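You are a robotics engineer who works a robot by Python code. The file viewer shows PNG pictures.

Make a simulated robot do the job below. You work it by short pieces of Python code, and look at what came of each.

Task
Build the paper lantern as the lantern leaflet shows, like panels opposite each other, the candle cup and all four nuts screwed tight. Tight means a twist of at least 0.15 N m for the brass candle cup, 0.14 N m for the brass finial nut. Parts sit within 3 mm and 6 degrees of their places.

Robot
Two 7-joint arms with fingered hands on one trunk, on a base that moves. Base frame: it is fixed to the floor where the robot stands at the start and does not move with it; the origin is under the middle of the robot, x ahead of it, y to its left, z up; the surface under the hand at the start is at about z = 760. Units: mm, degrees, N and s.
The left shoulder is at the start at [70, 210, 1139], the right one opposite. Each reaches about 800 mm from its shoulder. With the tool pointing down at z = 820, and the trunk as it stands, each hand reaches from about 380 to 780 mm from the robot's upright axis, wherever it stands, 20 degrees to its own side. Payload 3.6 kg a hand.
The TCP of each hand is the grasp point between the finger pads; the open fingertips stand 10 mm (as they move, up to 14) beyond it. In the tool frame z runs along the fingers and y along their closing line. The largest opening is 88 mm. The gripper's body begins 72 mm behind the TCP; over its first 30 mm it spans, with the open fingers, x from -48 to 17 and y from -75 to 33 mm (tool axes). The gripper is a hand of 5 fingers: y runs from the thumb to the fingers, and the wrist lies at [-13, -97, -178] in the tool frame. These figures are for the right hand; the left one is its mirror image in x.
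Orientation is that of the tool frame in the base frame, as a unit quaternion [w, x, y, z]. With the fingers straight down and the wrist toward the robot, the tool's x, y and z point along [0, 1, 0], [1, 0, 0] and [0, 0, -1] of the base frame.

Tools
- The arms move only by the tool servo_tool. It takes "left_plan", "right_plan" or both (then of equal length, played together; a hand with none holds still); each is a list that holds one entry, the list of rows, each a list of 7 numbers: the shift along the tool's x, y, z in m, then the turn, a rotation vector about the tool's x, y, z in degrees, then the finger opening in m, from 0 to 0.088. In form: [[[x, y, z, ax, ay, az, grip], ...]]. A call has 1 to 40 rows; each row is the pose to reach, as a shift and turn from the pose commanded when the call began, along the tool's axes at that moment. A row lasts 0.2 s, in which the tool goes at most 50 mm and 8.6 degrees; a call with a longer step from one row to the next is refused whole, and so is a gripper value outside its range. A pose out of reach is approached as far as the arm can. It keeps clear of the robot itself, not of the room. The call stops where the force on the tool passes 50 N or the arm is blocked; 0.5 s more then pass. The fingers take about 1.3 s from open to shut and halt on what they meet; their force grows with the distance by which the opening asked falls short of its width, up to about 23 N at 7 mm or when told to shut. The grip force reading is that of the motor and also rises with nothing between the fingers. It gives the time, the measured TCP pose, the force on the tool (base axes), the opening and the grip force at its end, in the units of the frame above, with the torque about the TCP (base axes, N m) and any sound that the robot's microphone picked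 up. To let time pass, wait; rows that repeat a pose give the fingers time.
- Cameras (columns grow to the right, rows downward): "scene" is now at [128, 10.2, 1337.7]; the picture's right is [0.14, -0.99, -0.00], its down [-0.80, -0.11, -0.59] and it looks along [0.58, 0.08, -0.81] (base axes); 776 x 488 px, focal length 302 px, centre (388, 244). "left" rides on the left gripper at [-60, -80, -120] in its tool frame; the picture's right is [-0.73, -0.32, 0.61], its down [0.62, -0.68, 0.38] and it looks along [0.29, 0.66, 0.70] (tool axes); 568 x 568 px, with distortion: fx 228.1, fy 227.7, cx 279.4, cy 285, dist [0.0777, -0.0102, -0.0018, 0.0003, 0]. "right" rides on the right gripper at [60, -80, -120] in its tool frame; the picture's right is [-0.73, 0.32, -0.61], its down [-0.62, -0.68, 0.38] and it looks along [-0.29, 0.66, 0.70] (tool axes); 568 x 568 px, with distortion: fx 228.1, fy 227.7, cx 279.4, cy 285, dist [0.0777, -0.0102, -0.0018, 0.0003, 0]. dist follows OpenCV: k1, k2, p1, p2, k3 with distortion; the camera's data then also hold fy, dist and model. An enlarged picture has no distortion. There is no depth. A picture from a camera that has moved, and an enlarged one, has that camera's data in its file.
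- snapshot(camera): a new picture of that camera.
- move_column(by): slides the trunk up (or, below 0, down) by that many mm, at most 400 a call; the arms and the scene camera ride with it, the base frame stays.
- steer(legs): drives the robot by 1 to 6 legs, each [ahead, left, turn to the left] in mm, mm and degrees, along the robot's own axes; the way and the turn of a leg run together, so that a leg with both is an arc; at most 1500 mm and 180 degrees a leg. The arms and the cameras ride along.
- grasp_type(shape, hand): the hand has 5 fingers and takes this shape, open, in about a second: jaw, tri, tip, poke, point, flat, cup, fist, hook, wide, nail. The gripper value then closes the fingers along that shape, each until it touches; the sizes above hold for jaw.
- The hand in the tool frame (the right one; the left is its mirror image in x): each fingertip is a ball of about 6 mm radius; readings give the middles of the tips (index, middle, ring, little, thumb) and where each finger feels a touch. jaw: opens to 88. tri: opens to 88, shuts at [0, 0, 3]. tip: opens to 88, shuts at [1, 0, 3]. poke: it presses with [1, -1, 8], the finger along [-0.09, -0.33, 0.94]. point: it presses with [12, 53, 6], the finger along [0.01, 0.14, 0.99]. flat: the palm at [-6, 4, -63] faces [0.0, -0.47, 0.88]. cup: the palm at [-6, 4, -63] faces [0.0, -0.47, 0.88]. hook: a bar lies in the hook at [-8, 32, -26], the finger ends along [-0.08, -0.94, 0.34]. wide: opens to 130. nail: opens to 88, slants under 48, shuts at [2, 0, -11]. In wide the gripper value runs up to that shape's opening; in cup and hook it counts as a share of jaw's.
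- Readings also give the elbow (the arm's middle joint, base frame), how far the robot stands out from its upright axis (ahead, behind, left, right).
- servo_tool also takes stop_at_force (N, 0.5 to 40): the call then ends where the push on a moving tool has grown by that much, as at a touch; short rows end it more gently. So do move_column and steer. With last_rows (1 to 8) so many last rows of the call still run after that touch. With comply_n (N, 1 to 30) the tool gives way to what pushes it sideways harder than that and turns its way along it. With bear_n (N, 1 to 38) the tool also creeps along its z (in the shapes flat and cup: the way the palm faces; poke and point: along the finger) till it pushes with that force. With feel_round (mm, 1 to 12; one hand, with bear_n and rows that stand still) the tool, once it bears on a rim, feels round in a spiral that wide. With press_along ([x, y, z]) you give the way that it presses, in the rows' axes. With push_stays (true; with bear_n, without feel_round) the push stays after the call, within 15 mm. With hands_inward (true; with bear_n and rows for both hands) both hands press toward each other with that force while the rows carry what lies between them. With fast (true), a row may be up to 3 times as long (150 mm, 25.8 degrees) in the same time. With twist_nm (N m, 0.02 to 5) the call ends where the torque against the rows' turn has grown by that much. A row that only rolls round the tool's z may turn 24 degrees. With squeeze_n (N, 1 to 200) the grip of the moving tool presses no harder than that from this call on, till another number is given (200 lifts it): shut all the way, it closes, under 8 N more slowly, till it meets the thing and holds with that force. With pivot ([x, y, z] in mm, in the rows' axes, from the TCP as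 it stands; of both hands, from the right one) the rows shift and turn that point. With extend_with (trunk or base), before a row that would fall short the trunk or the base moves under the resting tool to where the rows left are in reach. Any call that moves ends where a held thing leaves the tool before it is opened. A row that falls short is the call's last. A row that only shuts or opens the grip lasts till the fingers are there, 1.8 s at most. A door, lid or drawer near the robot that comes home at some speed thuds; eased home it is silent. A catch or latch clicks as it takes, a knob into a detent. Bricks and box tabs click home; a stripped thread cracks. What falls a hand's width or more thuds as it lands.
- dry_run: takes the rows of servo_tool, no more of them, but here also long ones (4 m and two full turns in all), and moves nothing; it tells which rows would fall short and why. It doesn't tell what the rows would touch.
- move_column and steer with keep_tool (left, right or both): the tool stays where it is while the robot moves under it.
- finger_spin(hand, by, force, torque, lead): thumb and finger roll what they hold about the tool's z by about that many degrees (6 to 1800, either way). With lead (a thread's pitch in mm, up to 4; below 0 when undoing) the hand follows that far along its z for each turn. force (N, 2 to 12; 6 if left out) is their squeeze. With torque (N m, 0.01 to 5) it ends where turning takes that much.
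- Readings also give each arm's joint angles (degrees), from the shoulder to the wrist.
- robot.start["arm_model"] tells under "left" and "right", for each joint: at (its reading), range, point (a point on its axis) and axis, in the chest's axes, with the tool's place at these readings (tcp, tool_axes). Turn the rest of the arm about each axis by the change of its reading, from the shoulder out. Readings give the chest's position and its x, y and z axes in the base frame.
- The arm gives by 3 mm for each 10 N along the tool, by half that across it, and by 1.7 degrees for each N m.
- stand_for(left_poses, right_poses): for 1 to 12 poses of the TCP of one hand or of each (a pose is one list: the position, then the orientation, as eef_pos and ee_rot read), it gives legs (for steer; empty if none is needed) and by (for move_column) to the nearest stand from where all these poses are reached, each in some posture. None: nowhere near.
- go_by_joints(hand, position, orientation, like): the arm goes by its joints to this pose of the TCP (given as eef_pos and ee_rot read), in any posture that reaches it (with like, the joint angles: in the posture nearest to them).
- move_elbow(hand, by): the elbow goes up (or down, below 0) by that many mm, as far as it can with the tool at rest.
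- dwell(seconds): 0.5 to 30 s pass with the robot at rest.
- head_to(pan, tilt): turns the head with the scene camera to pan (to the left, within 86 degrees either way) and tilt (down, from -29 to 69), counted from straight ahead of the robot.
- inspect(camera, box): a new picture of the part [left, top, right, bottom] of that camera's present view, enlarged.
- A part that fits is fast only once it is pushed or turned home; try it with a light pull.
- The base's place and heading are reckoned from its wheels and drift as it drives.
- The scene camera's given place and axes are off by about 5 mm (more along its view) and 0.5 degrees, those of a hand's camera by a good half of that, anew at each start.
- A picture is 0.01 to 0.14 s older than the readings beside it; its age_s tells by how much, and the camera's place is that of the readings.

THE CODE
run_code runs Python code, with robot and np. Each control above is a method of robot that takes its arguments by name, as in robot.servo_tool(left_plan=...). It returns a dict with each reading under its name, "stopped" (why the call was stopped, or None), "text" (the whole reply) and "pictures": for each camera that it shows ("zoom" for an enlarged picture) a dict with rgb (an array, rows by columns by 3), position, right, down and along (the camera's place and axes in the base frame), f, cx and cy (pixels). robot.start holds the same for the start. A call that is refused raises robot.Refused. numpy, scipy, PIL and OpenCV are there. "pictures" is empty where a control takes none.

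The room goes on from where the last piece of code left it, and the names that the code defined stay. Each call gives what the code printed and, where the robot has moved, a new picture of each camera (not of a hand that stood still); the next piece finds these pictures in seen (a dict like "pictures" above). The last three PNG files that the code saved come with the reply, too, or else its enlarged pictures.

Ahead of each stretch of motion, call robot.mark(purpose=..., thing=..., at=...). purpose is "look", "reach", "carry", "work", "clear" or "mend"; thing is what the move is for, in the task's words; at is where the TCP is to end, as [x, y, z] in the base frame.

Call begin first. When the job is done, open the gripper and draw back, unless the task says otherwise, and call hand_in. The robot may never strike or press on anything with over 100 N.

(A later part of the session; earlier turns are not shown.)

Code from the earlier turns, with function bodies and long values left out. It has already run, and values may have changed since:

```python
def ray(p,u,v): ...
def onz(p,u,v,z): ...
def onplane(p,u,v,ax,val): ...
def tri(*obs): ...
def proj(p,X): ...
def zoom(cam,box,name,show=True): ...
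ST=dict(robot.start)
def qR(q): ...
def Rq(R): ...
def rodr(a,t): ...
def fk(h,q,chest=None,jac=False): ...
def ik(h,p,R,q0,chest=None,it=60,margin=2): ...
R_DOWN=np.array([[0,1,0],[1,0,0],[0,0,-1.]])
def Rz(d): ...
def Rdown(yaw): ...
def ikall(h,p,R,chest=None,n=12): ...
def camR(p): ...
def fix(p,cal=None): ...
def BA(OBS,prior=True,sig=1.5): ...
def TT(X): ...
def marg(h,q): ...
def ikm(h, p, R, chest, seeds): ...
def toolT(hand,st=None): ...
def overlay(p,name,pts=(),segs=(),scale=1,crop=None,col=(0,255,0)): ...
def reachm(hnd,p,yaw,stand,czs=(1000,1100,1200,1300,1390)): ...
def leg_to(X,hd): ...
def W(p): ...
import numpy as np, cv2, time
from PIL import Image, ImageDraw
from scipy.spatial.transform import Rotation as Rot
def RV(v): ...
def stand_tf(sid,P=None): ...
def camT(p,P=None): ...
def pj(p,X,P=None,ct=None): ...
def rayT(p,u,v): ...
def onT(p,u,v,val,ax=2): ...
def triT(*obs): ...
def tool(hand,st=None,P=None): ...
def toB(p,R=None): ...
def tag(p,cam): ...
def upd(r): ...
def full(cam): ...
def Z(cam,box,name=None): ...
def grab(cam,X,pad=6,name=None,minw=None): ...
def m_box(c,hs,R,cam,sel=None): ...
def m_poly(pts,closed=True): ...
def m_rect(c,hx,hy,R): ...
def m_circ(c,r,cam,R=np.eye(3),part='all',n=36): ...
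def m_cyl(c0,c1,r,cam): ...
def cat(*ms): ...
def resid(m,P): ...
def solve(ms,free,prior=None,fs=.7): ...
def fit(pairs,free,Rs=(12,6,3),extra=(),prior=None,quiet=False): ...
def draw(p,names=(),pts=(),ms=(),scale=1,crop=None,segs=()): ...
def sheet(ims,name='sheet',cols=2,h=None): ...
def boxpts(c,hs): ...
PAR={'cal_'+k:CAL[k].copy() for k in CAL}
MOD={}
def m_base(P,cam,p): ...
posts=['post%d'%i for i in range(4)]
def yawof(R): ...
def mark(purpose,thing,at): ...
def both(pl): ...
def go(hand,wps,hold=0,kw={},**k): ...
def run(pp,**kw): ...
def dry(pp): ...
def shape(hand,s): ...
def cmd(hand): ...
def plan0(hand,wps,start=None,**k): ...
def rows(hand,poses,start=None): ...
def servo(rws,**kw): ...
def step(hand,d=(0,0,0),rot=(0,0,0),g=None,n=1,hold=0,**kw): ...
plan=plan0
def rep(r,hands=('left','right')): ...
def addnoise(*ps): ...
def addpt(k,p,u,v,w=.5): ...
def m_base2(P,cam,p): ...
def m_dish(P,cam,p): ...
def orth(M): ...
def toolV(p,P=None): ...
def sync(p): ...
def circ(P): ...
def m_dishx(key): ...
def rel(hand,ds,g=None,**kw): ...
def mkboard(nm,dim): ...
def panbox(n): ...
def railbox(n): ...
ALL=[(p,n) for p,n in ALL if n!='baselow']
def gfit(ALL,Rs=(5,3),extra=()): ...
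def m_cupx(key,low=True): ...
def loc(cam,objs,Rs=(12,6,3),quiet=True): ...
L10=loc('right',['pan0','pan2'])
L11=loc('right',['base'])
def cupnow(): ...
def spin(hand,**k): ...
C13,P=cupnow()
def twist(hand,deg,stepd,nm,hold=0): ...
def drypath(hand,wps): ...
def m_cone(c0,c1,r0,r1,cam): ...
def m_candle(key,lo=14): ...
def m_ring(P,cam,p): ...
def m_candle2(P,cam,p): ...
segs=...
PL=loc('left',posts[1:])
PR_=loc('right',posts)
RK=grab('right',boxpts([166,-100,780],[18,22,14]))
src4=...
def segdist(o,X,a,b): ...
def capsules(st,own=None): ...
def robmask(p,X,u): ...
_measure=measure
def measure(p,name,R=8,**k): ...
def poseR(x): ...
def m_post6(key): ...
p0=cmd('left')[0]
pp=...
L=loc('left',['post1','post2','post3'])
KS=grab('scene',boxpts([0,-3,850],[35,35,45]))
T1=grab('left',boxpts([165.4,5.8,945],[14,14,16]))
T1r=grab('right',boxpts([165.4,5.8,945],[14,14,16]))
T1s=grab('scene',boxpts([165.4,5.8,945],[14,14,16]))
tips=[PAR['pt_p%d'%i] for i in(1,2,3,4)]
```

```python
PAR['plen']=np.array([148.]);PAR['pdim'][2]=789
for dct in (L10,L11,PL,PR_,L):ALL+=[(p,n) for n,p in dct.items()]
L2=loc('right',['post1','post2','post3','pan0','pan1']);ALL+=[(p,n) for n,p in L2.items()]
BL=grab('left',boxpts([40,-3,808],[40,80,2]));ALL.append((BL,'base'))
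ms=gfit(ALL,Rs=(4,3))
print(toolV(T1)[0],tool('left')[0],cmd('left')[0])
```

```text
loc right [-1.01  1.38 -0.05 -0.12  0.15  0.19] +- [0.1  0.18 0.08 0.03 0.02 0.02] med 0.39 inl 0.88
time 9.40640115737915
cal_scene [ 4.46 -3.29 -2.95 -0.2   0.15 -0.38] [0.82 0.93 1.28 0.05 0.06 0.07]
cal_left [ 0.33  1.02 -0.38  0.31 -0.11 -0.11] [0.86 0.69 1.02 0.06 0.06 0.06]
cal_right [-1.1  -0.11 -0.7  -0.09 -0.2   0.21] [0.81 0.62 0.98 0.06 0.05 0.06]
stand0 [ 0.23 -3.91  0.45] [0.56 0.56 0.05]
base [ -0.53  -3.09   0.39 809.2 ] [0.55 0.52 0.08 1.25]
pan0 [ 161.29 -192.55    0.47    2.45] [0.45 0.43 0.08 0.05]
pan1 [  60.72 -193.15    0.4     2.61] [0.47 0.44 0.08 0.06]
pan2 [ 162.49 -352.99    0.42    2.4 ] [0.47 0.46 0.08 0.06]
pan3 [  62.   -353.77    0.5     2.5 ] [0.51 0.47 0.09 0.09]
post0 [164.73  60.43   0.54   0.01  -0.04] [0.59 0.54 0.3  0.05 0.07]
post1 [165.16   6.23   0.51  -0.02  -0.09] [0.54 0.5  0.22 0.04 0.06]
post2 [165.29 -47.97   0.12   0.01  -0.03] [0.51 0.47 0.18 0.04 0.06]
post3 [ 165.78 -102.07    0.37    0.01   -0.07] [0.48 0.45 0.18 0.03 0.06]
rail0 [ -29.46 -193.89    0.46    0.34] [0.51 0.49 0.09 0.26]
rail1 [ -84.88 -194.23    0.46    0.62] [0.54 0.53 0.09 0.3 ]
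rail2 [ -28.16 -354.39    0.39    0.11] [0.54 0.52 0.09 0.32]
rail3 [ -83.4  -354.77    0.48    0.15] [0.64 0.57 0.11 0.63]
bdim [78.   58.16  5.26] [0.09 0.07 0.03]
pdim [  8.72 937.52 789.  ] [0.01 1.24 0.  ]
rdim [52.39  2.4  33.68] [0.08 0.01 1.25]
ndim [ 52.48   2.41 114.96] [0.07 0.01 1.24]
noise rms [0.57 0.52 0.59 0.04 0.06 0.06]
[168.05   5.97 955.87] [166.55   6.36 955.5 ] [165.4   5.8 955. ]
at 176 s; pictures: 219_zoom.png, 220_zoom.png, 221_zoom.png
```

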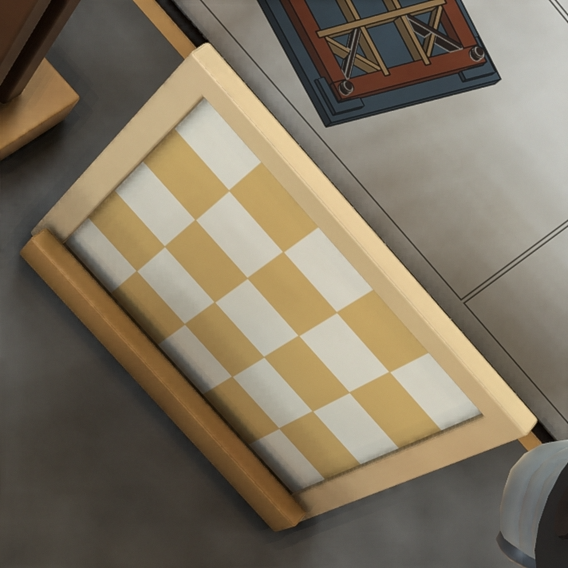

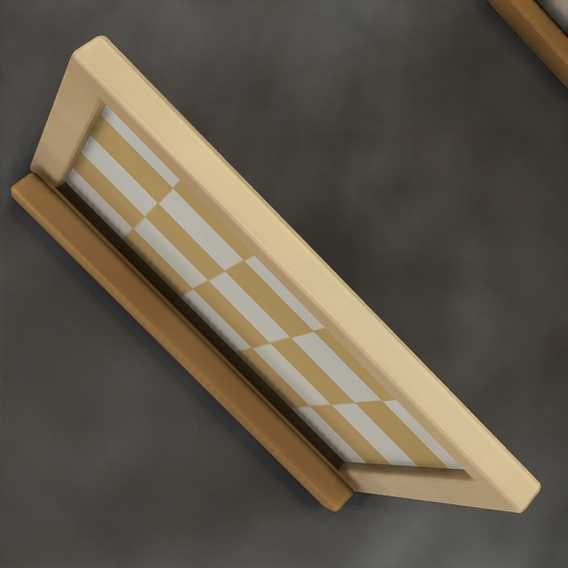

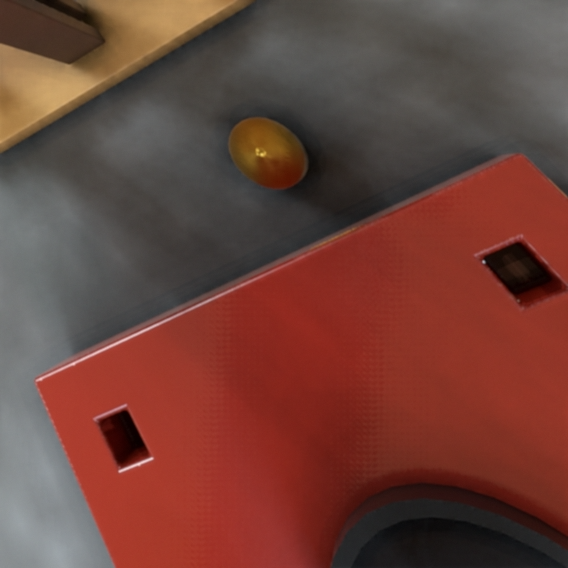

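```python
def blank(): Image.new('RGB',(8,8)).save('blank.png')
sync(T1)
ps=plan('left',[((165.4,6.2,923.5),.4,34)],v=14)
r=run({'left':ps+[(ps[-1][0],ps[-1][1],5)]},squeeze_n=12);print(ST['left_fingertips'])
def hole(i,j):
    u,v,yw,z=PAR['base'];return np.array([u,v,z])+Rz(yw)@[i*PAR['bdim'][1],j*PAR['bdim'][1],0]
print({k:hole(*k) for k in[(-1,1),(1,1),(1,-1),(-1,-1)]})
mark('carry','post',hole(-1,1)+[0,0,134.5])
r=go('left',[((165.4,6.2,955),None,None)],v=12,kw=dict(stop_at_force=10))
L=loc('left',['post2','post3']);P,R=toolV(L['post2']);print(P)
Lr=loc('right',['post2','post3','pan0'])
PAR['hp']=np.r_[P+[0,0,-134.5],0.4,0,0];MOD['hp']=m_post6('hp')
def hpbox(lo=-20,hi=170,key='hp'): 
    x=PAR[key];R=poseR(x);return x[:3]+boxpts([0,0,(lo+hi)/2],[11,11,(hi-lo)/2])@R.T
H1=[grab('left',hpbox()),grab('right',hpbox()),grab('scene',hpbox())];HT=grab('right',hpbox(-22,10));HT['gamma']=.6
addnoise(H1[2]);fit([(p,'hp') for p in H1],['hp'],Rs=(20,10,5,3))
sheet([draw(p,['hp']) for p in H1[:2]+[HT,H1[2]]],'s1')
```

```text
visual-cmd [2.65 0.17 0.87] [ 0.3  -0.13 -0.2 ]
t 178.3 stopped: None
  > left_touch: [[-6.0, 6.6, 4.2], [8.3, 6.6, 3.9], -, -, [0.6, -11.3, 1.2]]
  > left joints allow a turn about the tool's z of: [90.0, -80.0]
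  left T [163.16   6.07 921.1 ] yaw 0.5 z [0.002, -0.003, -1.0] F [-0.09  0.35  0.1 ] M [-0.01 -0.04 -0.02] w 11.9 gf 12.1 q [86.7, 33.9, -92.5, 89.8, 57.4, -61.4, 55.3] chest z 1141.5
   read-cmd [-2.24 -0.13 -2.4  -0.19 -0.13  0.14]
[[-6.9, 9.9, 3.7], [7.3, 10.6, 2.7], [20.6, -6.3, -51.1], [28.8, -7.2, -56.9], [0.1, -14.9, 2.1]]
{(-1, 1): array([-59.08,  54.67, 809.2 ]), (1, 1): array([ 57.23,  55.46, 809.2 ]), (1, -1): array([ 58.03, -60.85, 809.2 ]), (-1, -1): array([-58.29, -61.64, 809.2 ])}
t 180.4 stopped: None
  > left_touch: [[-7.0, 6.6, 3.8], [7.8, 7.0, 3.4], -, -, [0.0, -10.4, 2.2]]
  > left joints allow a turn about the tool's z of: [90.0, -80.0]
  left T [164.92   7.14 952.4 ] yaw 0.5 z [0.001, -0.004, -1.0] F [-0.63  0.01  0.2 ] M [0.   0.   0.01] w 12.4 gf 12.0 q [89.2, 34.1, -90.6, 90.2, 60.4, -64.4, 53.4] chest z 1141.5
   read-cmd [-0.48  0.94 -2.6  -0.25 -0.04  0.14]
loc left [ 1.09 -0.56  0.21  0.15  0.02 -0.14] +- [0.09 0.15 0.15 0.06 0.03 0.04] med 0.41 inl 0.87
[164.96   6.86 952.12]
loc right [-0.71  0.62  0.06 -0.18  0.09  0.14] +- [0.14 0.24 0.14 0.05 0.03 0.03] med 0.28 inl 0.93
fit med 0.44 px
  hp [162.26  10.49 820.    -0.17   1.61   0.24] +- [0.13 0.12 0.21 0.61 0.08 0.07]
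at 180 s; pictures: scene, left, s1.png
```

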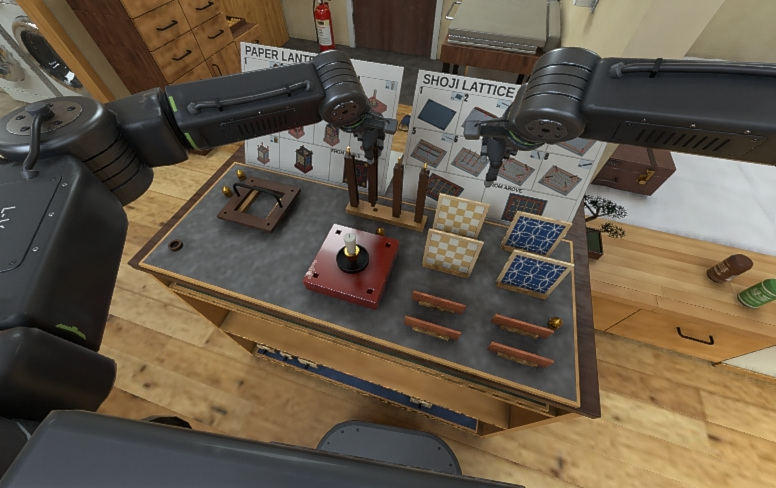

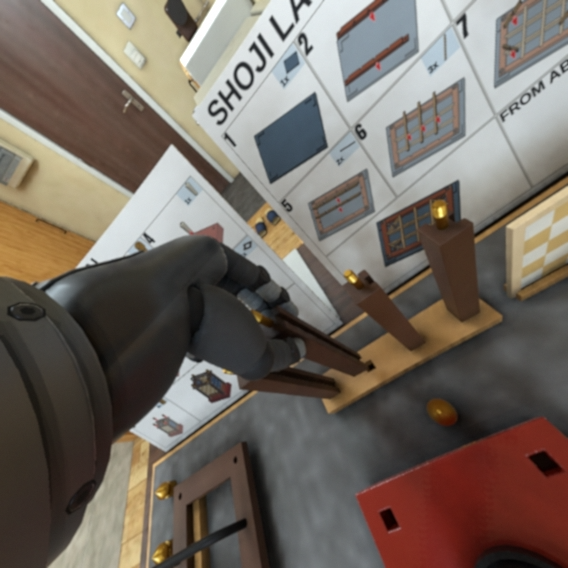

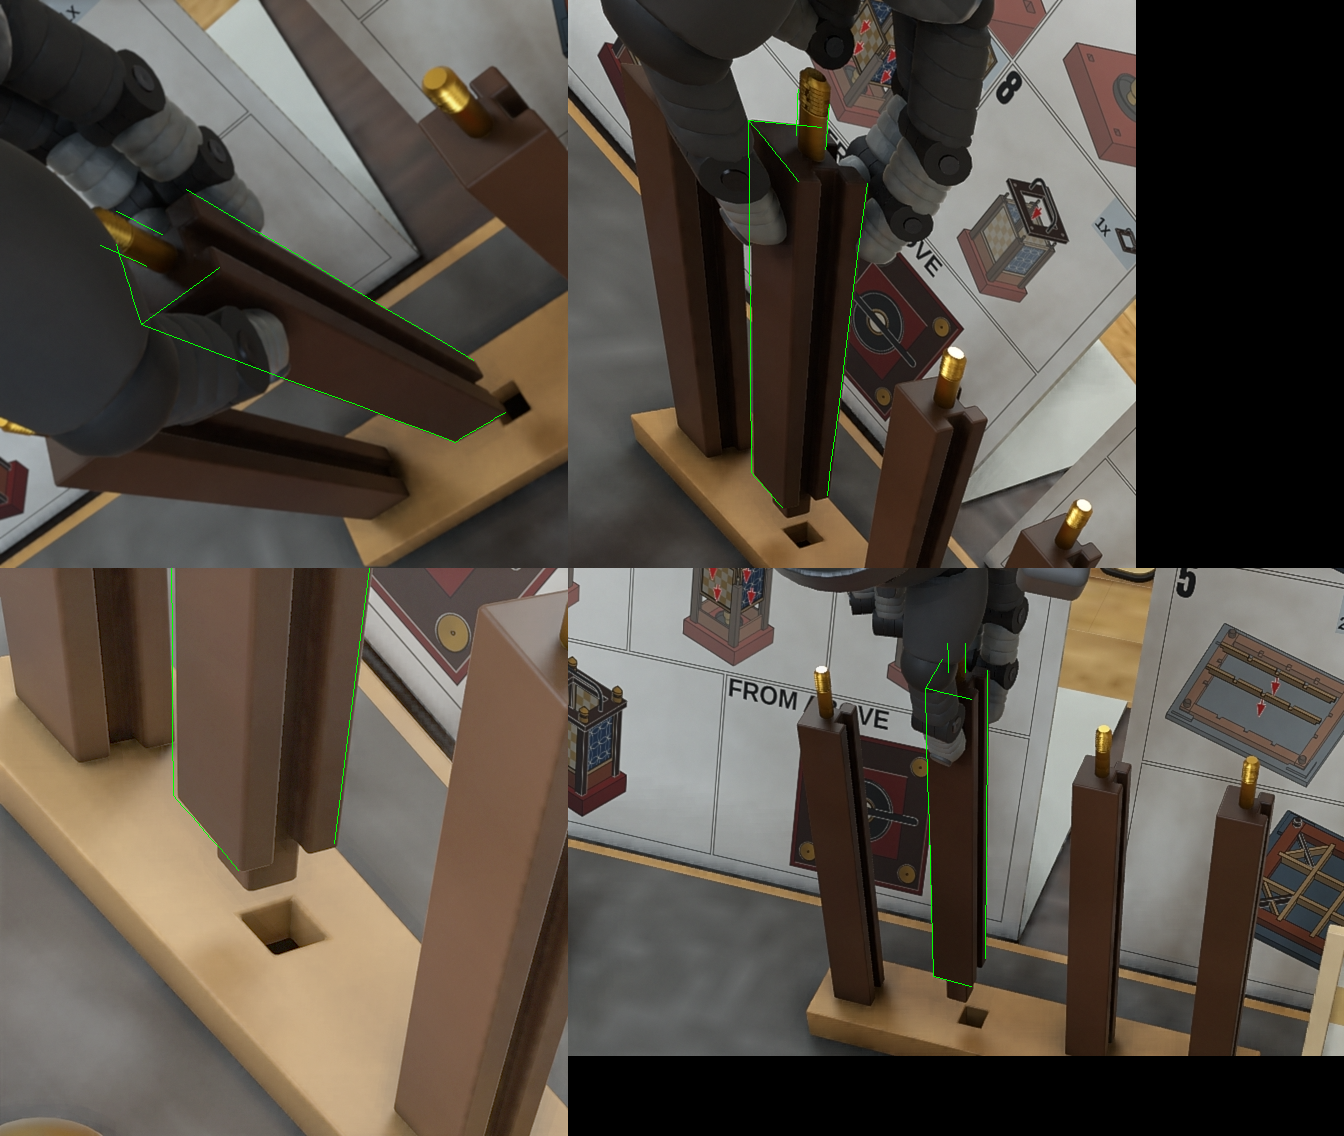

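```python
PAR['ten']=np.array([4.8,16.])
def m_tenon(key):
    def f_(P,cam,p):
        x=P[key];R=poseR(x);c0=x[:3];hw,TL=P['ten'];d=R.T@(cam-c0)
        A,B,V=m_box(c0+R@[0,0,-TL+2],[hw,hw,2],R,cam,lambda ax,s,sil:sil and s[2]<=0)
        M=((A+B)/2-c0)@R;t=-M[:,2]/(d[2]-M[:,2]);Q=M+(d-M)*t[:,None]
        return A,B,V&(np.abs(Q[:,:2]).max(1)>9.3)
    return f_
MOD['ht']=m_tenon('hp')
HS=grab('scene',hpbox(-22,10))
fit([(HT,'ht'),(HS,'ht')],['ten'],Rs=(10,5,3))
sheet([draw(HT,['hp','ht']),draw(HS,['hp','ht'])],'s1')
def inhand(pic,x):
    P,R=toolV(pic);return R.T@(x[:3]-P),R.T@poseR(x)
def toolfor(ih,pos,Robj):
    R=Robj@ih[1].T;return np.array(pos,float)-R@ih[0],R
IH=inhand(H1[0],PAR['hp']);print(IH)
```

```text
fit med 1.17 px
  ten [ 4.   17.39] +- [0.1  0.27]
(array([  4.25,  -2.97, 132.1 ]), array([[-0.01,  1.  , -0.03],
       [ 1.  ,  0.01,  0.01],
       [ 0.01, -0.03, -1.  ]]))
at 180 s; pictures: s1.png
```

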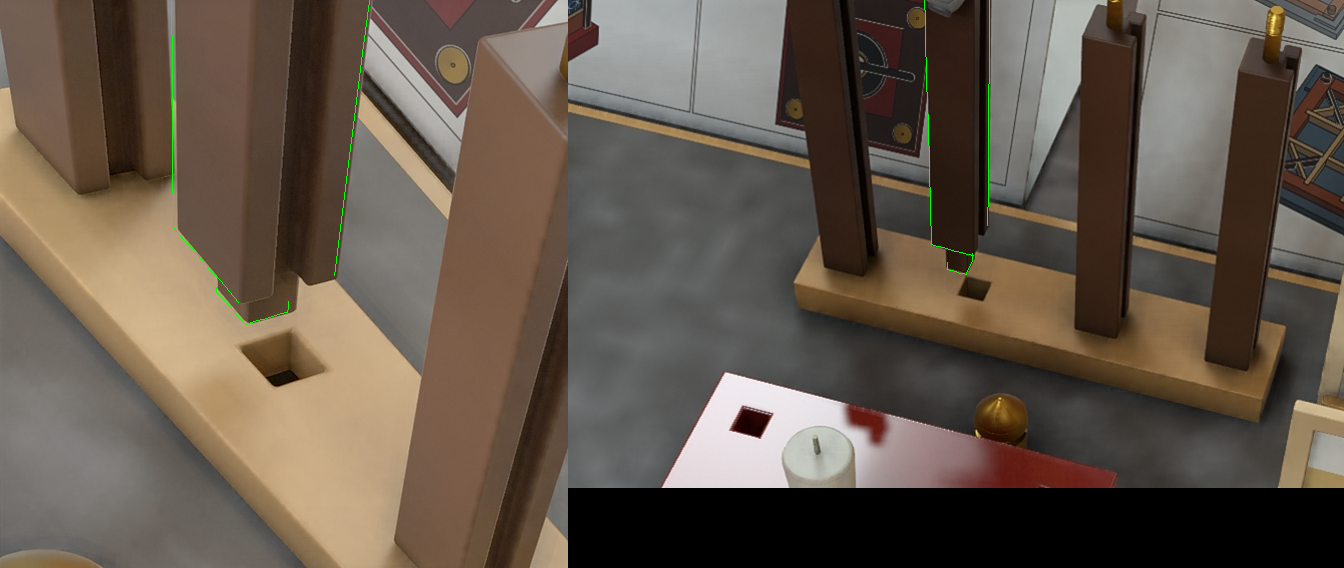

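```python
PAR['ten']=np.array([4.7,16.8])
sync(H1[0])
def objpath(ih,wps):
    out=[]
    for pos,yw in wps:
        p,R=toolfor(ih,pos,Rz(yw));out.append((p,R,None))
    return out
yb=PAR['base'][2];hNL=hole(-1,1)
pp={'left':plan('left',objpath(IH,[((150,12,848),yb),((70,50,853),yb),(hNL+[0,0,42],yb),(hNL+[0,0,22],yb)]),v=32,rnd=10)}
dry(pp);r=run(pp)
def seepost(hand,ih,cams,others=(),Rs=(12,6,3),show=True):
    Ls={c:loc(c,['base']+[o for o in others]) for c in cams};P,R=toolV(Ls[hand]['base'])
    Ro=R@ih[1];yw=np.degrees(np.arctan2(Ro[1,0],Ro[0,0]));tl=np.degrees(Rot.from_matrix(Ro@Rz(yw).T).as_rotvec())
    x0=np.r_[P+R@ih[0],yw,tl[:2]];PAR['hp']=x0.copy();print('predicted',x0)
    pics=[grab(c,hpbox()) for c in cams];low=[grab(c,hpbox(-26,25)) for c in cams]
    m_=fit([(p,'hp') for p in pics+low]+[(p,'ht') for p in low],['hp'],Rs=Rs,prior={'hp':(x0,[2,2,1,1,1,1])})
    x=PAR['hp'];tip=x[:3]-poseR(x)[:,2]*PAR['ten'][1];print('tip',tip,'tool',P)
    for p in low:p['gamma']=.7
    if show:sheet([draw(p,['hp','ht','base']) for p in low],'s1',cols=3)
    return pics[cams.index(hand)],tip
pic,tip=seepost('left',IH,['left','scene']);print(hNL-tip)
```

```text
visual-cmd [-0.44  0.66 -2.88] [-0.26 -0.13 -0.03]
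dry: every row is in reach
left fingertips at the last pose, as now bent (base frame): [[395.0, 22.0, 962.0], [390.0, 36.0, 963.0], [368.0, 44.0, 1019.0], [364.0, 52.0, 1023.0], [368.0, 19.0, 964.0]]
t 183.1 stopped: None
  > left_touch: [[-7.0, 7.1, 3.6], [8.4, 7.5, 3.3], -, -, [0.1, -10.9, 1.4]]
  > left joints allow a turn about the tool's z of: [150.0, -10.0]
  left T [-57.71  53.56 965.8 ] yaw 1.2 z [0.011, -0.029, -1.0] F [-0.31  0.32 -0.4 ] M [-0.01 -0.01  0.  ] w 12.3 gf 12.3 q [88.8, 70.5, -89.2, 142.7, 55.5, -72.9, 69.0] chest z 1144.8
   read-cmd [-0.78 -1.2   2.42  0.2  -0.24  0.29]
loc left [-0.63  0.13  0.01 -0.01 -0.07  0.01] +- [0.37 0.35 0.27 0.06 0.06 0.06] med 0.11 inl 0.99
loc scene [ 0.27 -0.14 -0.28  0.01 -0.01 -0.01] +- [0.49 0.49 0.44 0.04 0.04 0.06] med 0.13 inl 0.98
predicted [-58.79  54.09 834.21   0.62   0.3   -0.2 ]
fit med 0.29 px
  hp [-60.1   53.88 834.16  -0.28   0.1    0.08] +- [0.11 0.11 0.35 0.65 0.06 0.08]
tip [-60.12  53.91 817.36] tool [-57.09  53.5  966.4 ]
[ 1.04  0.76 -8.16]
at 183 s; pictures: scene, left, s1.png
```

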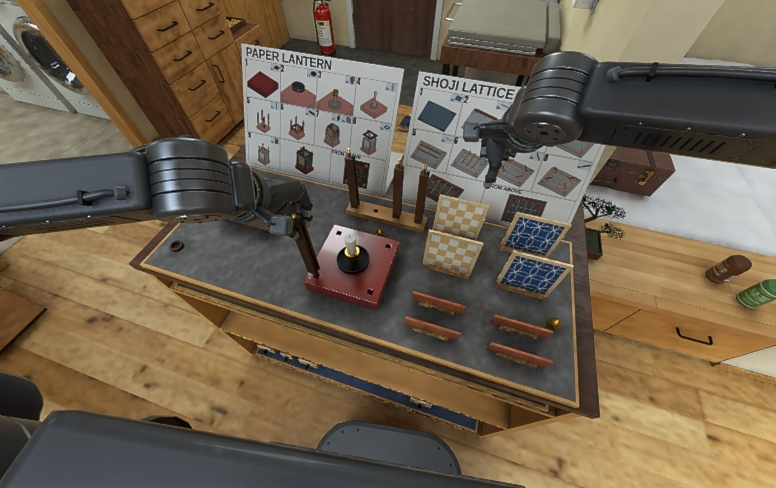

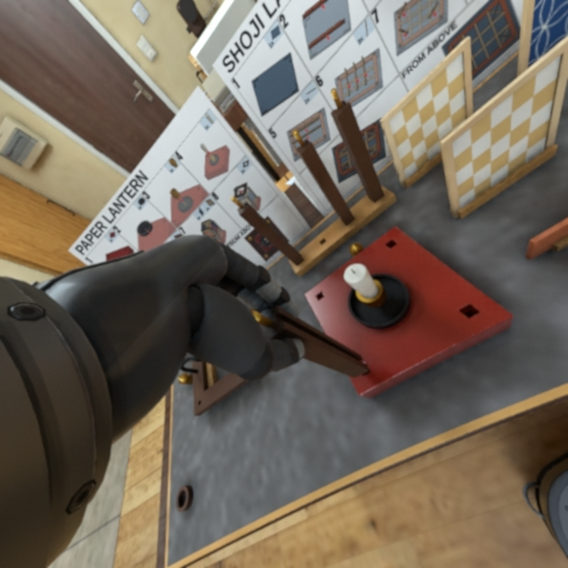

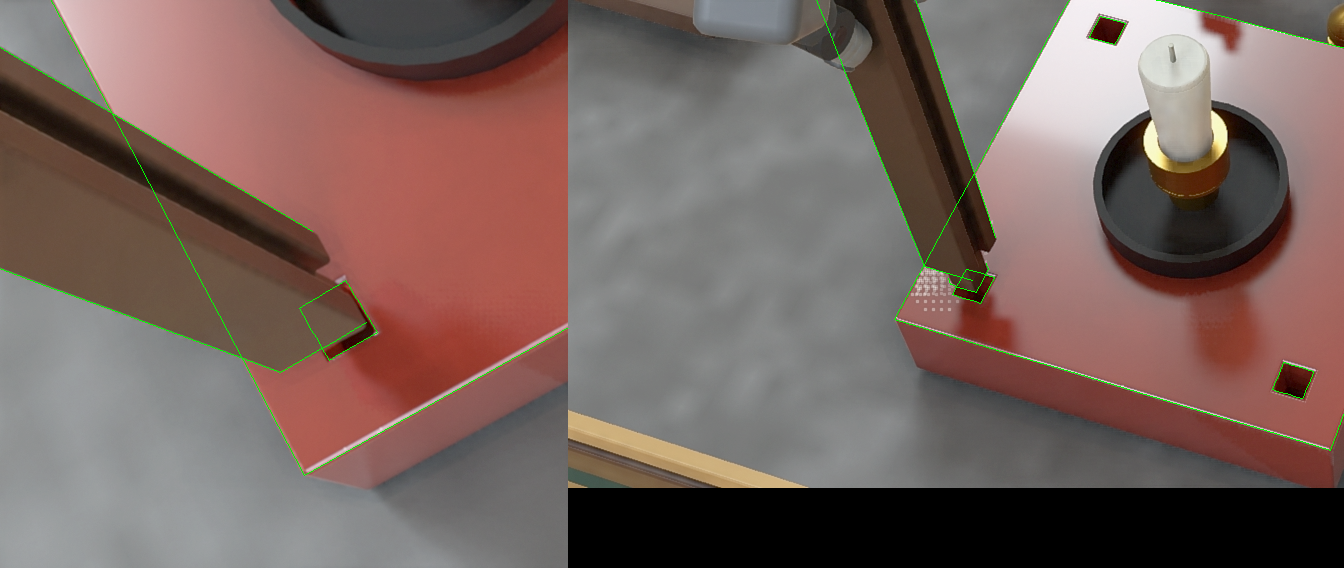

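```python
sync(pic)
d=hNL-tip
r=rel('left',[(d[0],d[1],z) for z in(-2.5,-5.5,-8,-10.5,-14,-18,-22,-25,-27.5)],stop_at_force=4)
pic,tip=seepost('left',inhand(pic,PAR['hp']),['left','scene']);print(hNL-PAR['hp'][:3])
```

```text
visual-cmd [-0.16 -1.26  3.01] [ 0.3  -0.2   0.23]
t 185.6 stopped: stopped in row 9 (left hand): the force on the tool changed by as much as was asked; the commanded pose now lies on the row's line, as far along as the tool got
  > left_touch: [[-5.8, 6.6, 4.1], [6.9, 8.1, 3.8], -, -, [-0.1, -10.8, 1.6]]
  > left joints allow a turn about the tool's z of: [160.0, -10.0]
  > stopped in row 9 (left hand): the force on the tool changed by as much as was asked; the commanded pose now lies on the row's line, as far along as the tool got
  left T [-57.6   54.16 942.6 ] yaw 1.1 z [0.009, -0.03, -0.999] F [-0.48 -0.15  0.1 ] M [0.02 0.   0.  ] w 12.2 gf 12.6 q [85.1, 70.5, -90.8, 142.4, 50.4, -71.0, 70.0] chest z 1144.7
loc left [-0.21 -0.04  0.07  0.   -0.03 -0.  ] +- [0.36 0.33 0.26 0.06 0.06 0.06] med 0.12 inl 0.97
loc scene [ 0.25 -0.12 -0.31  0.01 -0.01 -0.01] +- [0.49 0.49 0.44 0.04 0.04 0.06] med 0.13 inl 0.99
predicted [-60.09  54.82 811.61  -0.36  -0.     0.18]
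fit med 0.14 px
  hp [-59.63  54.55 810.54  -1.06  -0.37   0.44] +- [0.1  0.1  0.32 0.49 0.06 0.06]
tip [-59.76  54.44 793.74] tool [-56.84  54.67 943.84]
[ 0.55  0.12 -1.34]
at 186 s; pictures: scene, left, s1.png
```

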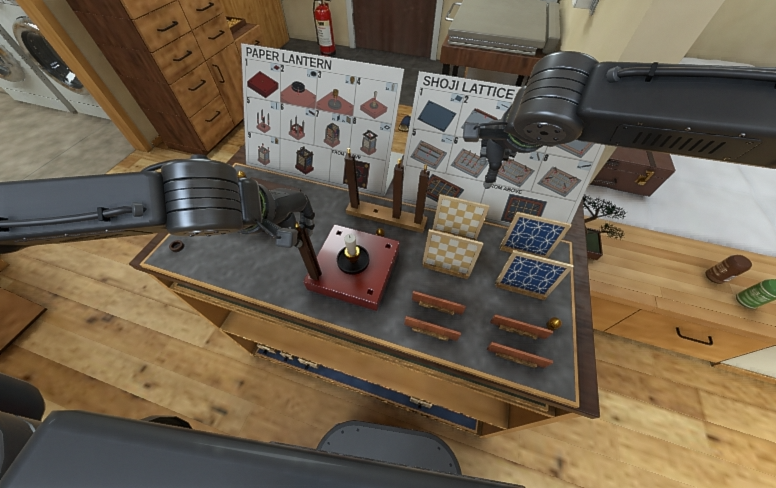

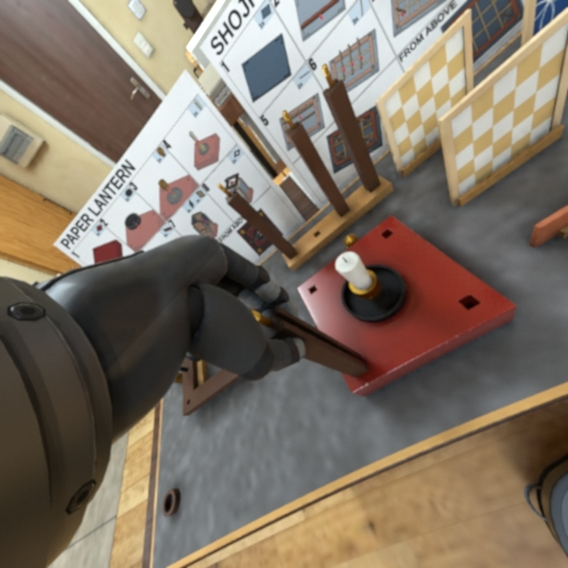

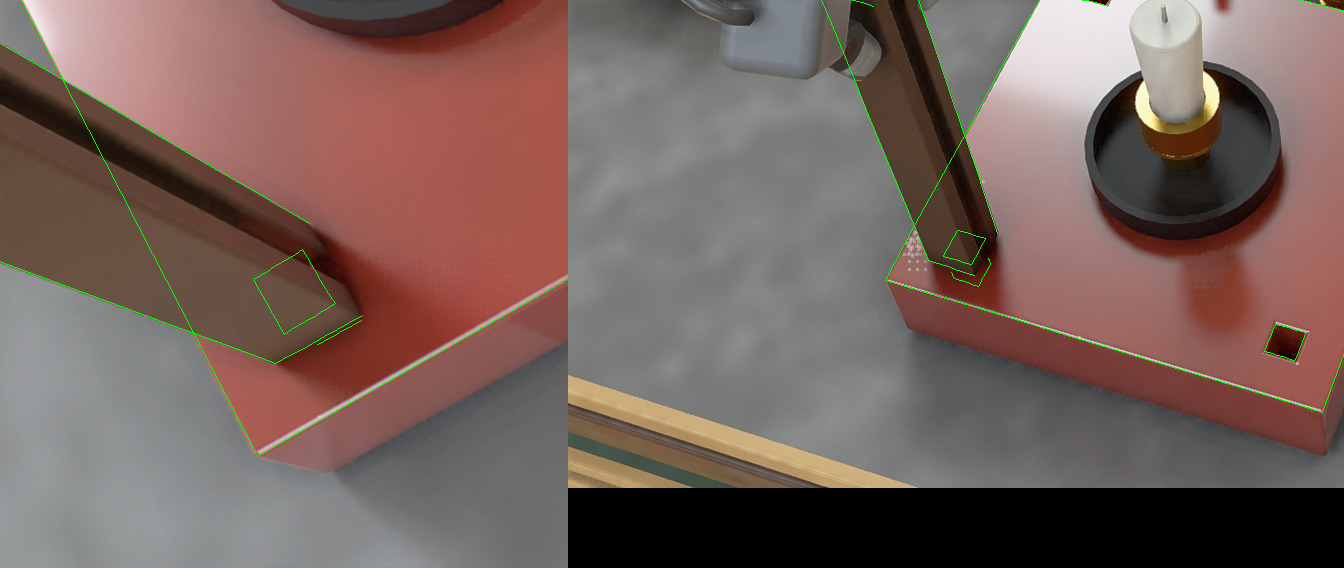

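```python
IH2=inhand(pic,PAR['hp'])
r=rel('left',[(0,0,-1.3),(0,0,-2.6),(0,0,-2.6)])
pic,tip=seepost('left',IH2,['left','scene']);print(hNL-PAR['hp'][:3])
```

```text
t 186.2 stopped: None
  > left_touch: [[-5.4, 7.1, 3.5], [8.1, 5.8, 2.3], -, -, [-0.9, -11.0, 2.2]]
  > left joints allow a turn about the tool's z of: [170.0, -10.0]
  left T [-58.57  53.23 940.8 ] yaw 1.1 z [0.009, -0.03, -0.999] F [0.11 0.6  5.5 ] M [ 0.03 -0.01 -0.01] w 12.7 gf 12.0 q [84.9, 70.4, -90.9, 142.3, 50.1, -70.9, 70.1] chest z 1144.9
   read-cmd [-0.96 -0.93  0.8   0.    0.    0.  ]
loc left [ 0.15 -0.31 -1.36  0.03  0.04 -0.02] +- [0.36 0.33 0.26 0.06 0.06 0.06] med 0.12 inl 0.98
loc scene [ 0.26 -0.13 -0.24  0.01 -0.01 -0.01] +- [0.49 0.49 0.44 0.04 0.04 0.06] med 0.13 inl 0.99
predicted [-59.48  53.77 809.83  -1.04  -0.39   0.36]
fit med 0.18 px
  hp [-59.55  54.53 810.36  -1.13  -0.12   0.32] +- [0.1  0.1  0.33 0.48 0.06 0.06]
tip [-59.64  54.5  793.56] tool [-56.89  53.92 943.13]
[ 0.47  0.14 -1.16]
at 186 s; pictures: scene, s1.png
```

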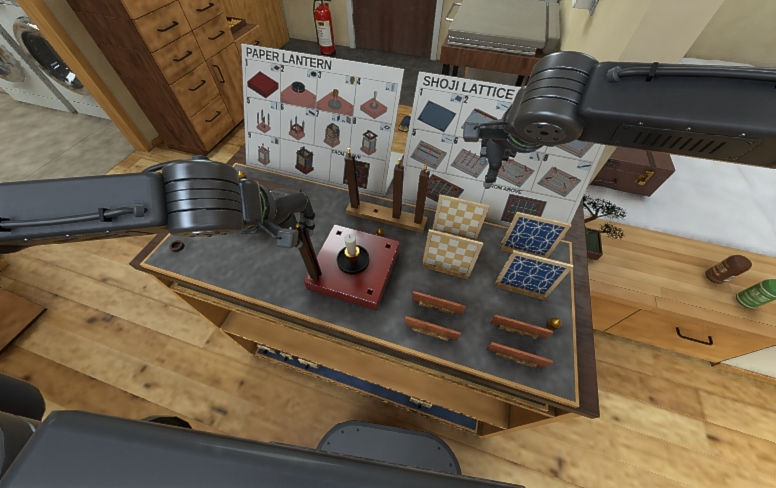

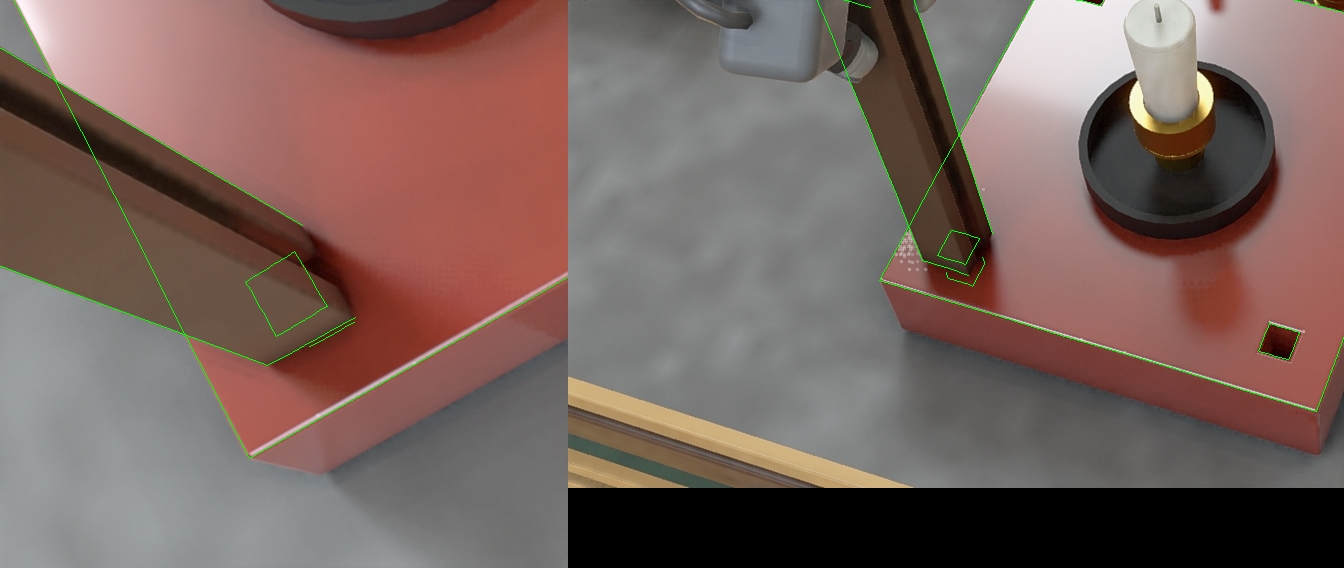

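```python
def setpost(key):
    x=PAR['hp'].copy();PAR[key]=x;MOD[key]=m_post6(key)
setpost('NL')
p0=cmd('left')[0];R0_=cmd('left')[1]
mark('clear','post',p0+[0,0,60])
r=rel('left',[(0,0,1.5,36),(0,0,12,36),(0,0,36,36),(0,0,58,36)])
mark('reach','post',(165.3,-48,923))
pp={'left':plan('left',[((-30,45,1008),0,36),((130,-35,1000),0,36),((165.3,-48,985),0,36),((165.3,-48,955),0,36)],v=38,rnd=10)}
dry(pp);r=run(pp)
L=loc('left',['post2','post3','base']);print(toolV(L['post2'])[0])
Ls=loc('scene',['base']);PAR['hp']=PAR['NL'].copy();NS=grab('scene',hpbox());fit([(NS,'NL')],{'NL':[4,5]},Rs=(5,3))
sheet([draw(L['post2'],['post2']),draw(NS,['NL'])],'s1')
```

```text
t 187.7 stopped: None
  > left joints allow a turn about the tool's z of: [140.0, -110.0]
  left T [-58.99  54.44 997.3 ] yaw 1.1 z [0.007, -0.03, -1.0] F [-0.26 -0.44 -0.1 ] M [0.02 0.03 0.  ] w 35.8 gf 0.1 q [91.7, 70.5, -84.2, 142.2, 62.9, -76.0, 66.4] chest z 1144.8
   read-cmd [-1.39  0.28 -0.7   0.03  0.16 -0.  ]
dry: every row is in reach
left fingertips at the last pose, as now bent (base frame): [[651.0, 5.0, 952.0], [647.0, 19.0, 951.0], [615.0, 22.0, 1004.0], [610.0, 31.0, 1008.0], [604.0, -4.0, 953.0]]
t 190.1 stopped: None
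  > left joints allow a turn about the tool's z of: [90.0, -80.0]
  left T [165.79 -47.87 955.3 ] yaw 0.1 z [-0.004, -0.001, -1.0] F [-0.06  0.44 -0.2 ] M [-0.05 -0.02  0.01] w 36.3 gf 0.1 q [96.0, 26.1, -100.9, 88.3, 63.3, -61.1, 62.0] chest z 1146.7
   read-cmd [ 0.49  0.13  0.3  -0.04  0.25  0.13]
loc left [ 0.39  0.45  0.1  -0.03 -0.09 -0.06] +- [0.12 0.08 0.14 0.03 0.04 0.03] med 0.30 inl 0.94
[167.48 -46.98 955.52]
loc scene [ 0.23 -0.11 -0.32  0.02 -0.02 -0.02] +- [0.49 0.49 0.44 0.04 0.04 0.06] med 0.12 inl 0.99
fit med 0.07 px
  NL [-59.55  54.53 810.36  -1.13  -0.41   0.54] +- [0.   0.   0.   0.   0.07 0.07]
at 190 s; pictures: scene, left, s1.png
```

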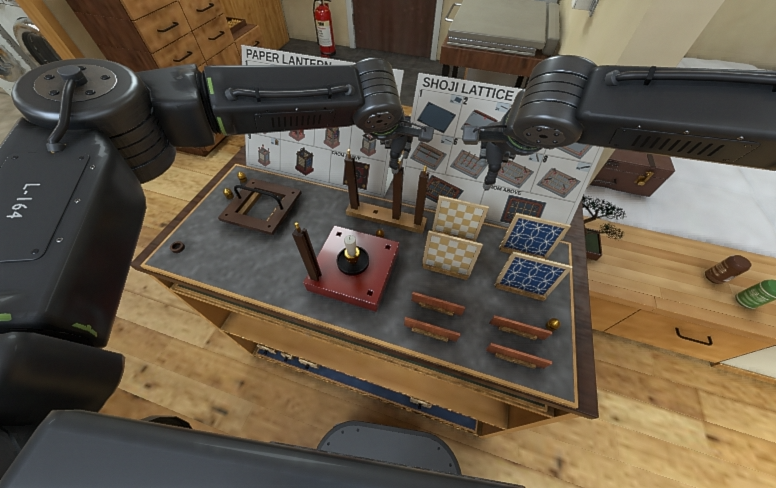

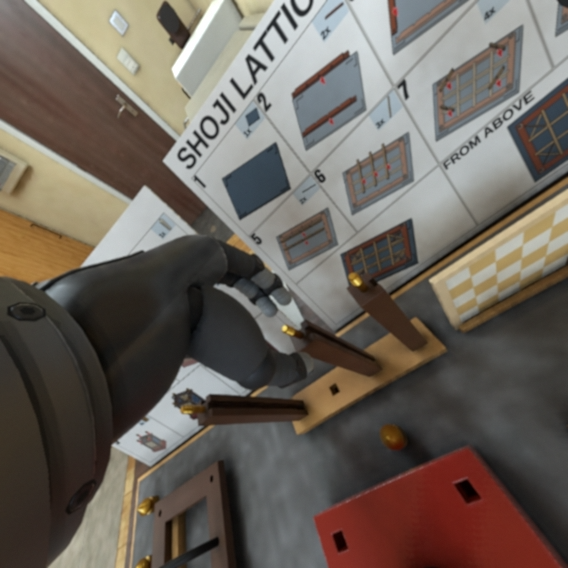

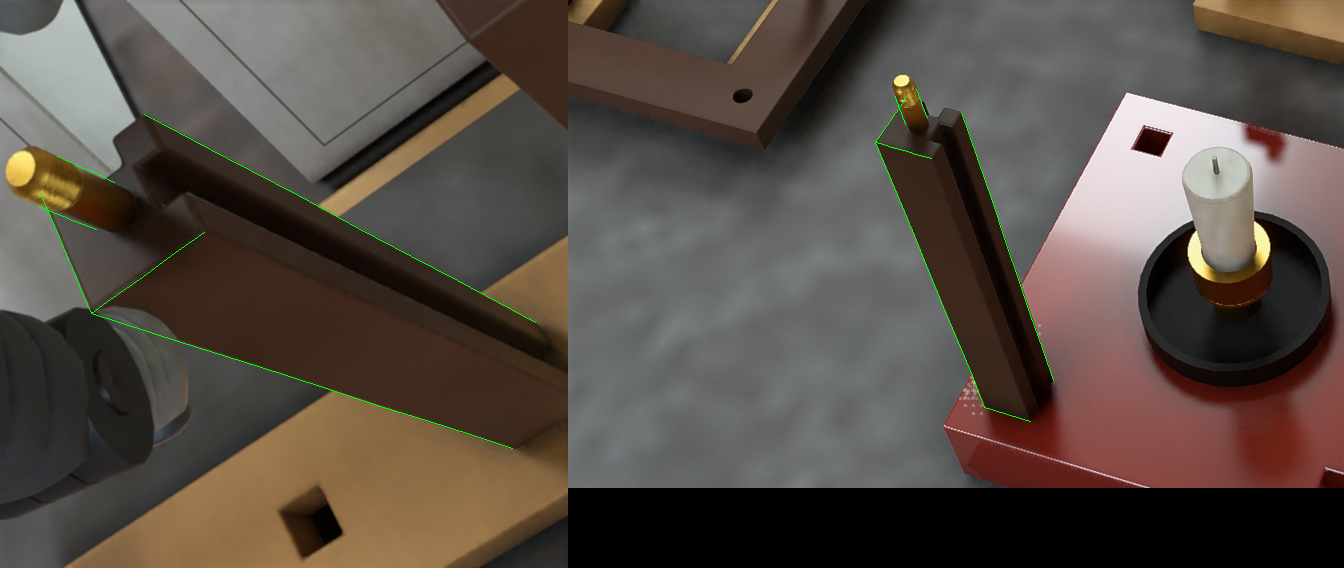

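```python
sync(L['post2'])
ps=plan('left',[((167.2,-48,923.5),.3,34)],v=14)
r=run({'left':ps+[(ps[-1][0],ps[-1][1],5)]},squeeze_n=12);print(ST['left_fingertips'])
hFL=hole(1,1);mark('carry','post',hFL+[0,0,134])
IH0=(np.array([0,-2.2,134.]),R_DOWN.T.copy())
pp={'left':plan('left',[((167.2,-48,950),None,None)]+objpath(IH0,[((158,-42,850),yb-5),(hFL+[4,-4,46],yb-86),(hFL+[0,0,40],yb-90),(hFL+[0,0,26],yb-90)]),v=26,w=7,rnd=6)}
dry(pp);r=run(pp)
def m_post6(key):
    def f_(P,cam,p):
        x=P[key];R=poseR(x);c0=x[:3];hw=P['pdim'][0];L=P['plen'][0];hh=L/2
        sel=lambda ax,s,sil:(ax==2 and sil) or (ax!=2 and (s[0]<0 or s[1]>0))
        return cat(m_box(c0+R@[0,0,hh],[hw,hw,hh],R,cam,sel),m_cyl(c0+R@[0,0,L+3],c0+R@[0,0,L+15],3,cam))
    return f_
pic,tip=seepost('left',IH0,['left','scene'],Rs=(24,12,6,3));print(hFL-tip)
```

```text
visual-cmd [2.18 1.02 0.52] [0.03 0.24 0.24]
t 192.8 stopped: None
  > left_touch: [[-4.0, 10.4, 2.9], [7.5, 9.3, 2.5], -, -, [1.4, -8.7, 1.9]]
  > left joints allow a turn about the tool's z of: [90.0, -80.0]
  left T [166.5  -48.86 921.9 ] yaw 0.2 z [0.0, 0.0, -1.0] F [-1.14  0.08  0.  ] M [-0.02  0.02 -0.01] w 16.1 gf 8.3 q [92.5, 25.6, -101.9, 88.1, 58.7, -59.1, 64.6] chest z 1146.7
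   read-cmd [-0.7  -0.86 -1.6  -0.   -0.   -0.08]
[[-6.9, 13.2, 3.4], [7.2, 12.4, 2.7], [20.7, -6.6, -51.5], [30.9, -5.9, -57.4], [-0.4, -13.4, 2.1]]
dry: every row is in reach
left fingertips at the last pose, as now bent (base frame): [[488.0, 48.0, 965.0], [501.0, 53.0, 965.0], [508.0, 75.0, 1019.0], [517.0, 78.0, 1025.0], [486.0, 75.0, 966.0]]
t 194.2 stopped: stopped in row 5 (left hand): the held thing left the tool; the commanded pose is now the measured one
  > left joints allow a turn about the tool's z of: [90.0, -80.0]
  > stopped in row 5 (left hand): the held thing left the tool; the commanded pose is now the measured one
  left T [157.93 -41.29 976.4 ] yaw -5.5 z [0.0, 0.0, -1.0] F [0.2  0.88 0.3 ] M [-0.02  0.02  0.  ] w 6.1 gf 12.4 q [96.3, 29.5, -97.4, 91.1, 66.0, -61.1, 54.1] chest z 1146.7
loc left [-1.13 -0.5   0.11  0.13 -0.03  0.18] +- [0.38 0.32 0.36 0.06 0.07 0.06] med 0.42 inl 0.75
loc scene [ 0.13 -0.03 -0.27  0.01 -0.03 -0.02] +- [0.49 0.49 0.44 0.04 0.04 0.06] med 0.11 inl 0.98
predicted [157.46 -41.4  842.5   -5.4    0.18  -0.09]
fit med 0.93 px
  hp [156.16 -47.78 842.78  -5.98  -0.71  -1.17] +- [0.23 0.13 0.58 0.75 0.12 0.21]
tip [156.51 -47.99 825.99] tool [159.44 -42.02 976.5 ]
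[-99.27 103.45 -16.78]
at 194 s; pictures: scene, left, s1.png
```

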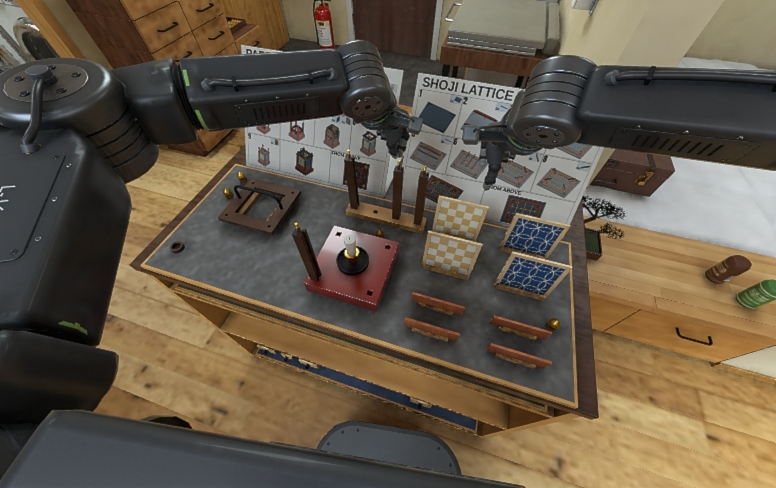

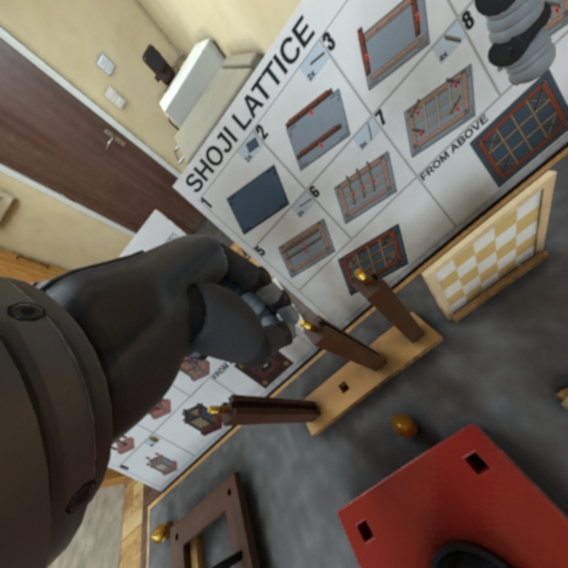

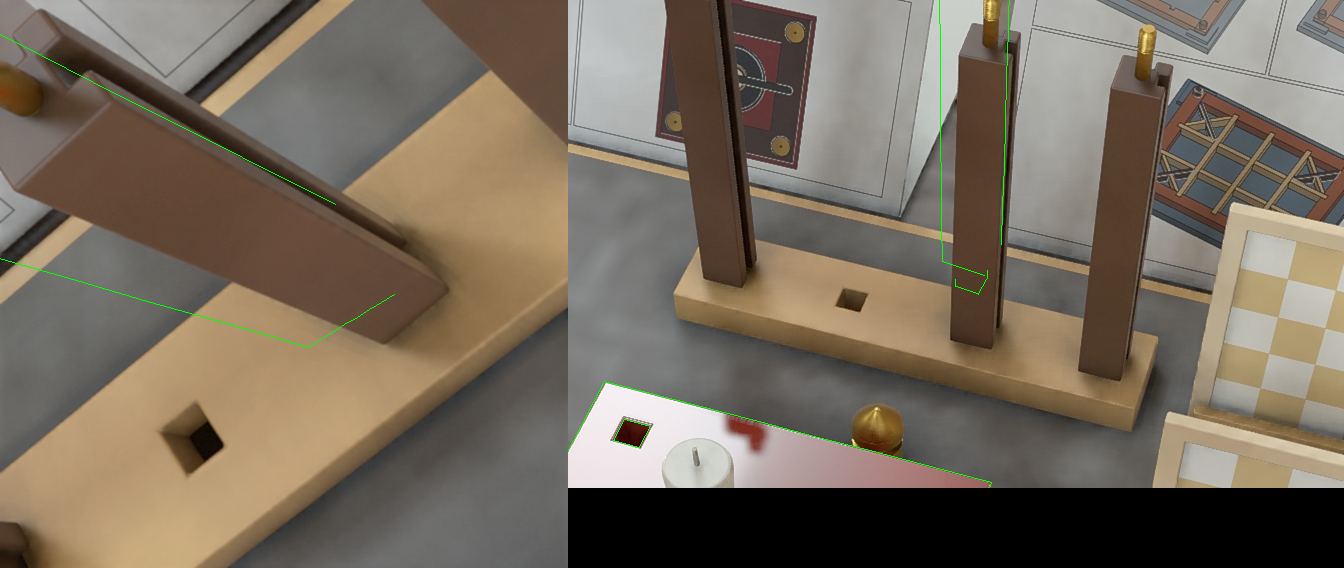

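```python
L=loc('left',['post0','post3','base']);Ls=loc('scene',['base','post0','post3'])
G=[grab(c,boxpts([165.3,-48,873],[11,11,86])) for c in('left','scene','right')];Lr=loc('right',['post3','pan0'])
PAR['post2b']=np.array([165.3,-48,789,.2,0,0.]);MOD['post2b']=m_post6('post2b')
fit([(p,'post2b') for p in G],['post2b'],Rs=(10,5,3))
sheet([draw(p,['post2b']) for p in G],'s1',cols=3);print(toolV(G[0])[0],ST['left_fingertips'])
```

```text
loc left [-0.86 -0.46 -0.25  0.25  0.    0.31] +- [0.13 0.12 0.18 0.03 0.03 0.02] med 0.26 inl 0.91
loc scene [-0.01 -0.02  0.09  0.01 -0.02 -0.03] +- [0.41 0.48 0.28 0.04 0.03 0.03] med 0.15 inl 0.98
loc right [-0.65 -0.65  0.64 -0.03  0.02  0.12] +- [0.2  0.29 0.24 0.06 0.04 0.04] med 0.26 inl 0.93
fit med 0.27 px
  post2b [164.53 -48.21 789.82   2.01   0.24   0.12] +- [0.11 0.1  0.21 0.36 0.05 0.05]
[159.3  -42.49 976.64] [[-6.8, 5.8, 1.2], [6.7, 4.2, 1.2], [21.3, -5.8, -50.0], [29.3, -6.1, -54.9], [-0.9, -1.9, -0.2]]
at 194 s; pictures: s1.png
```

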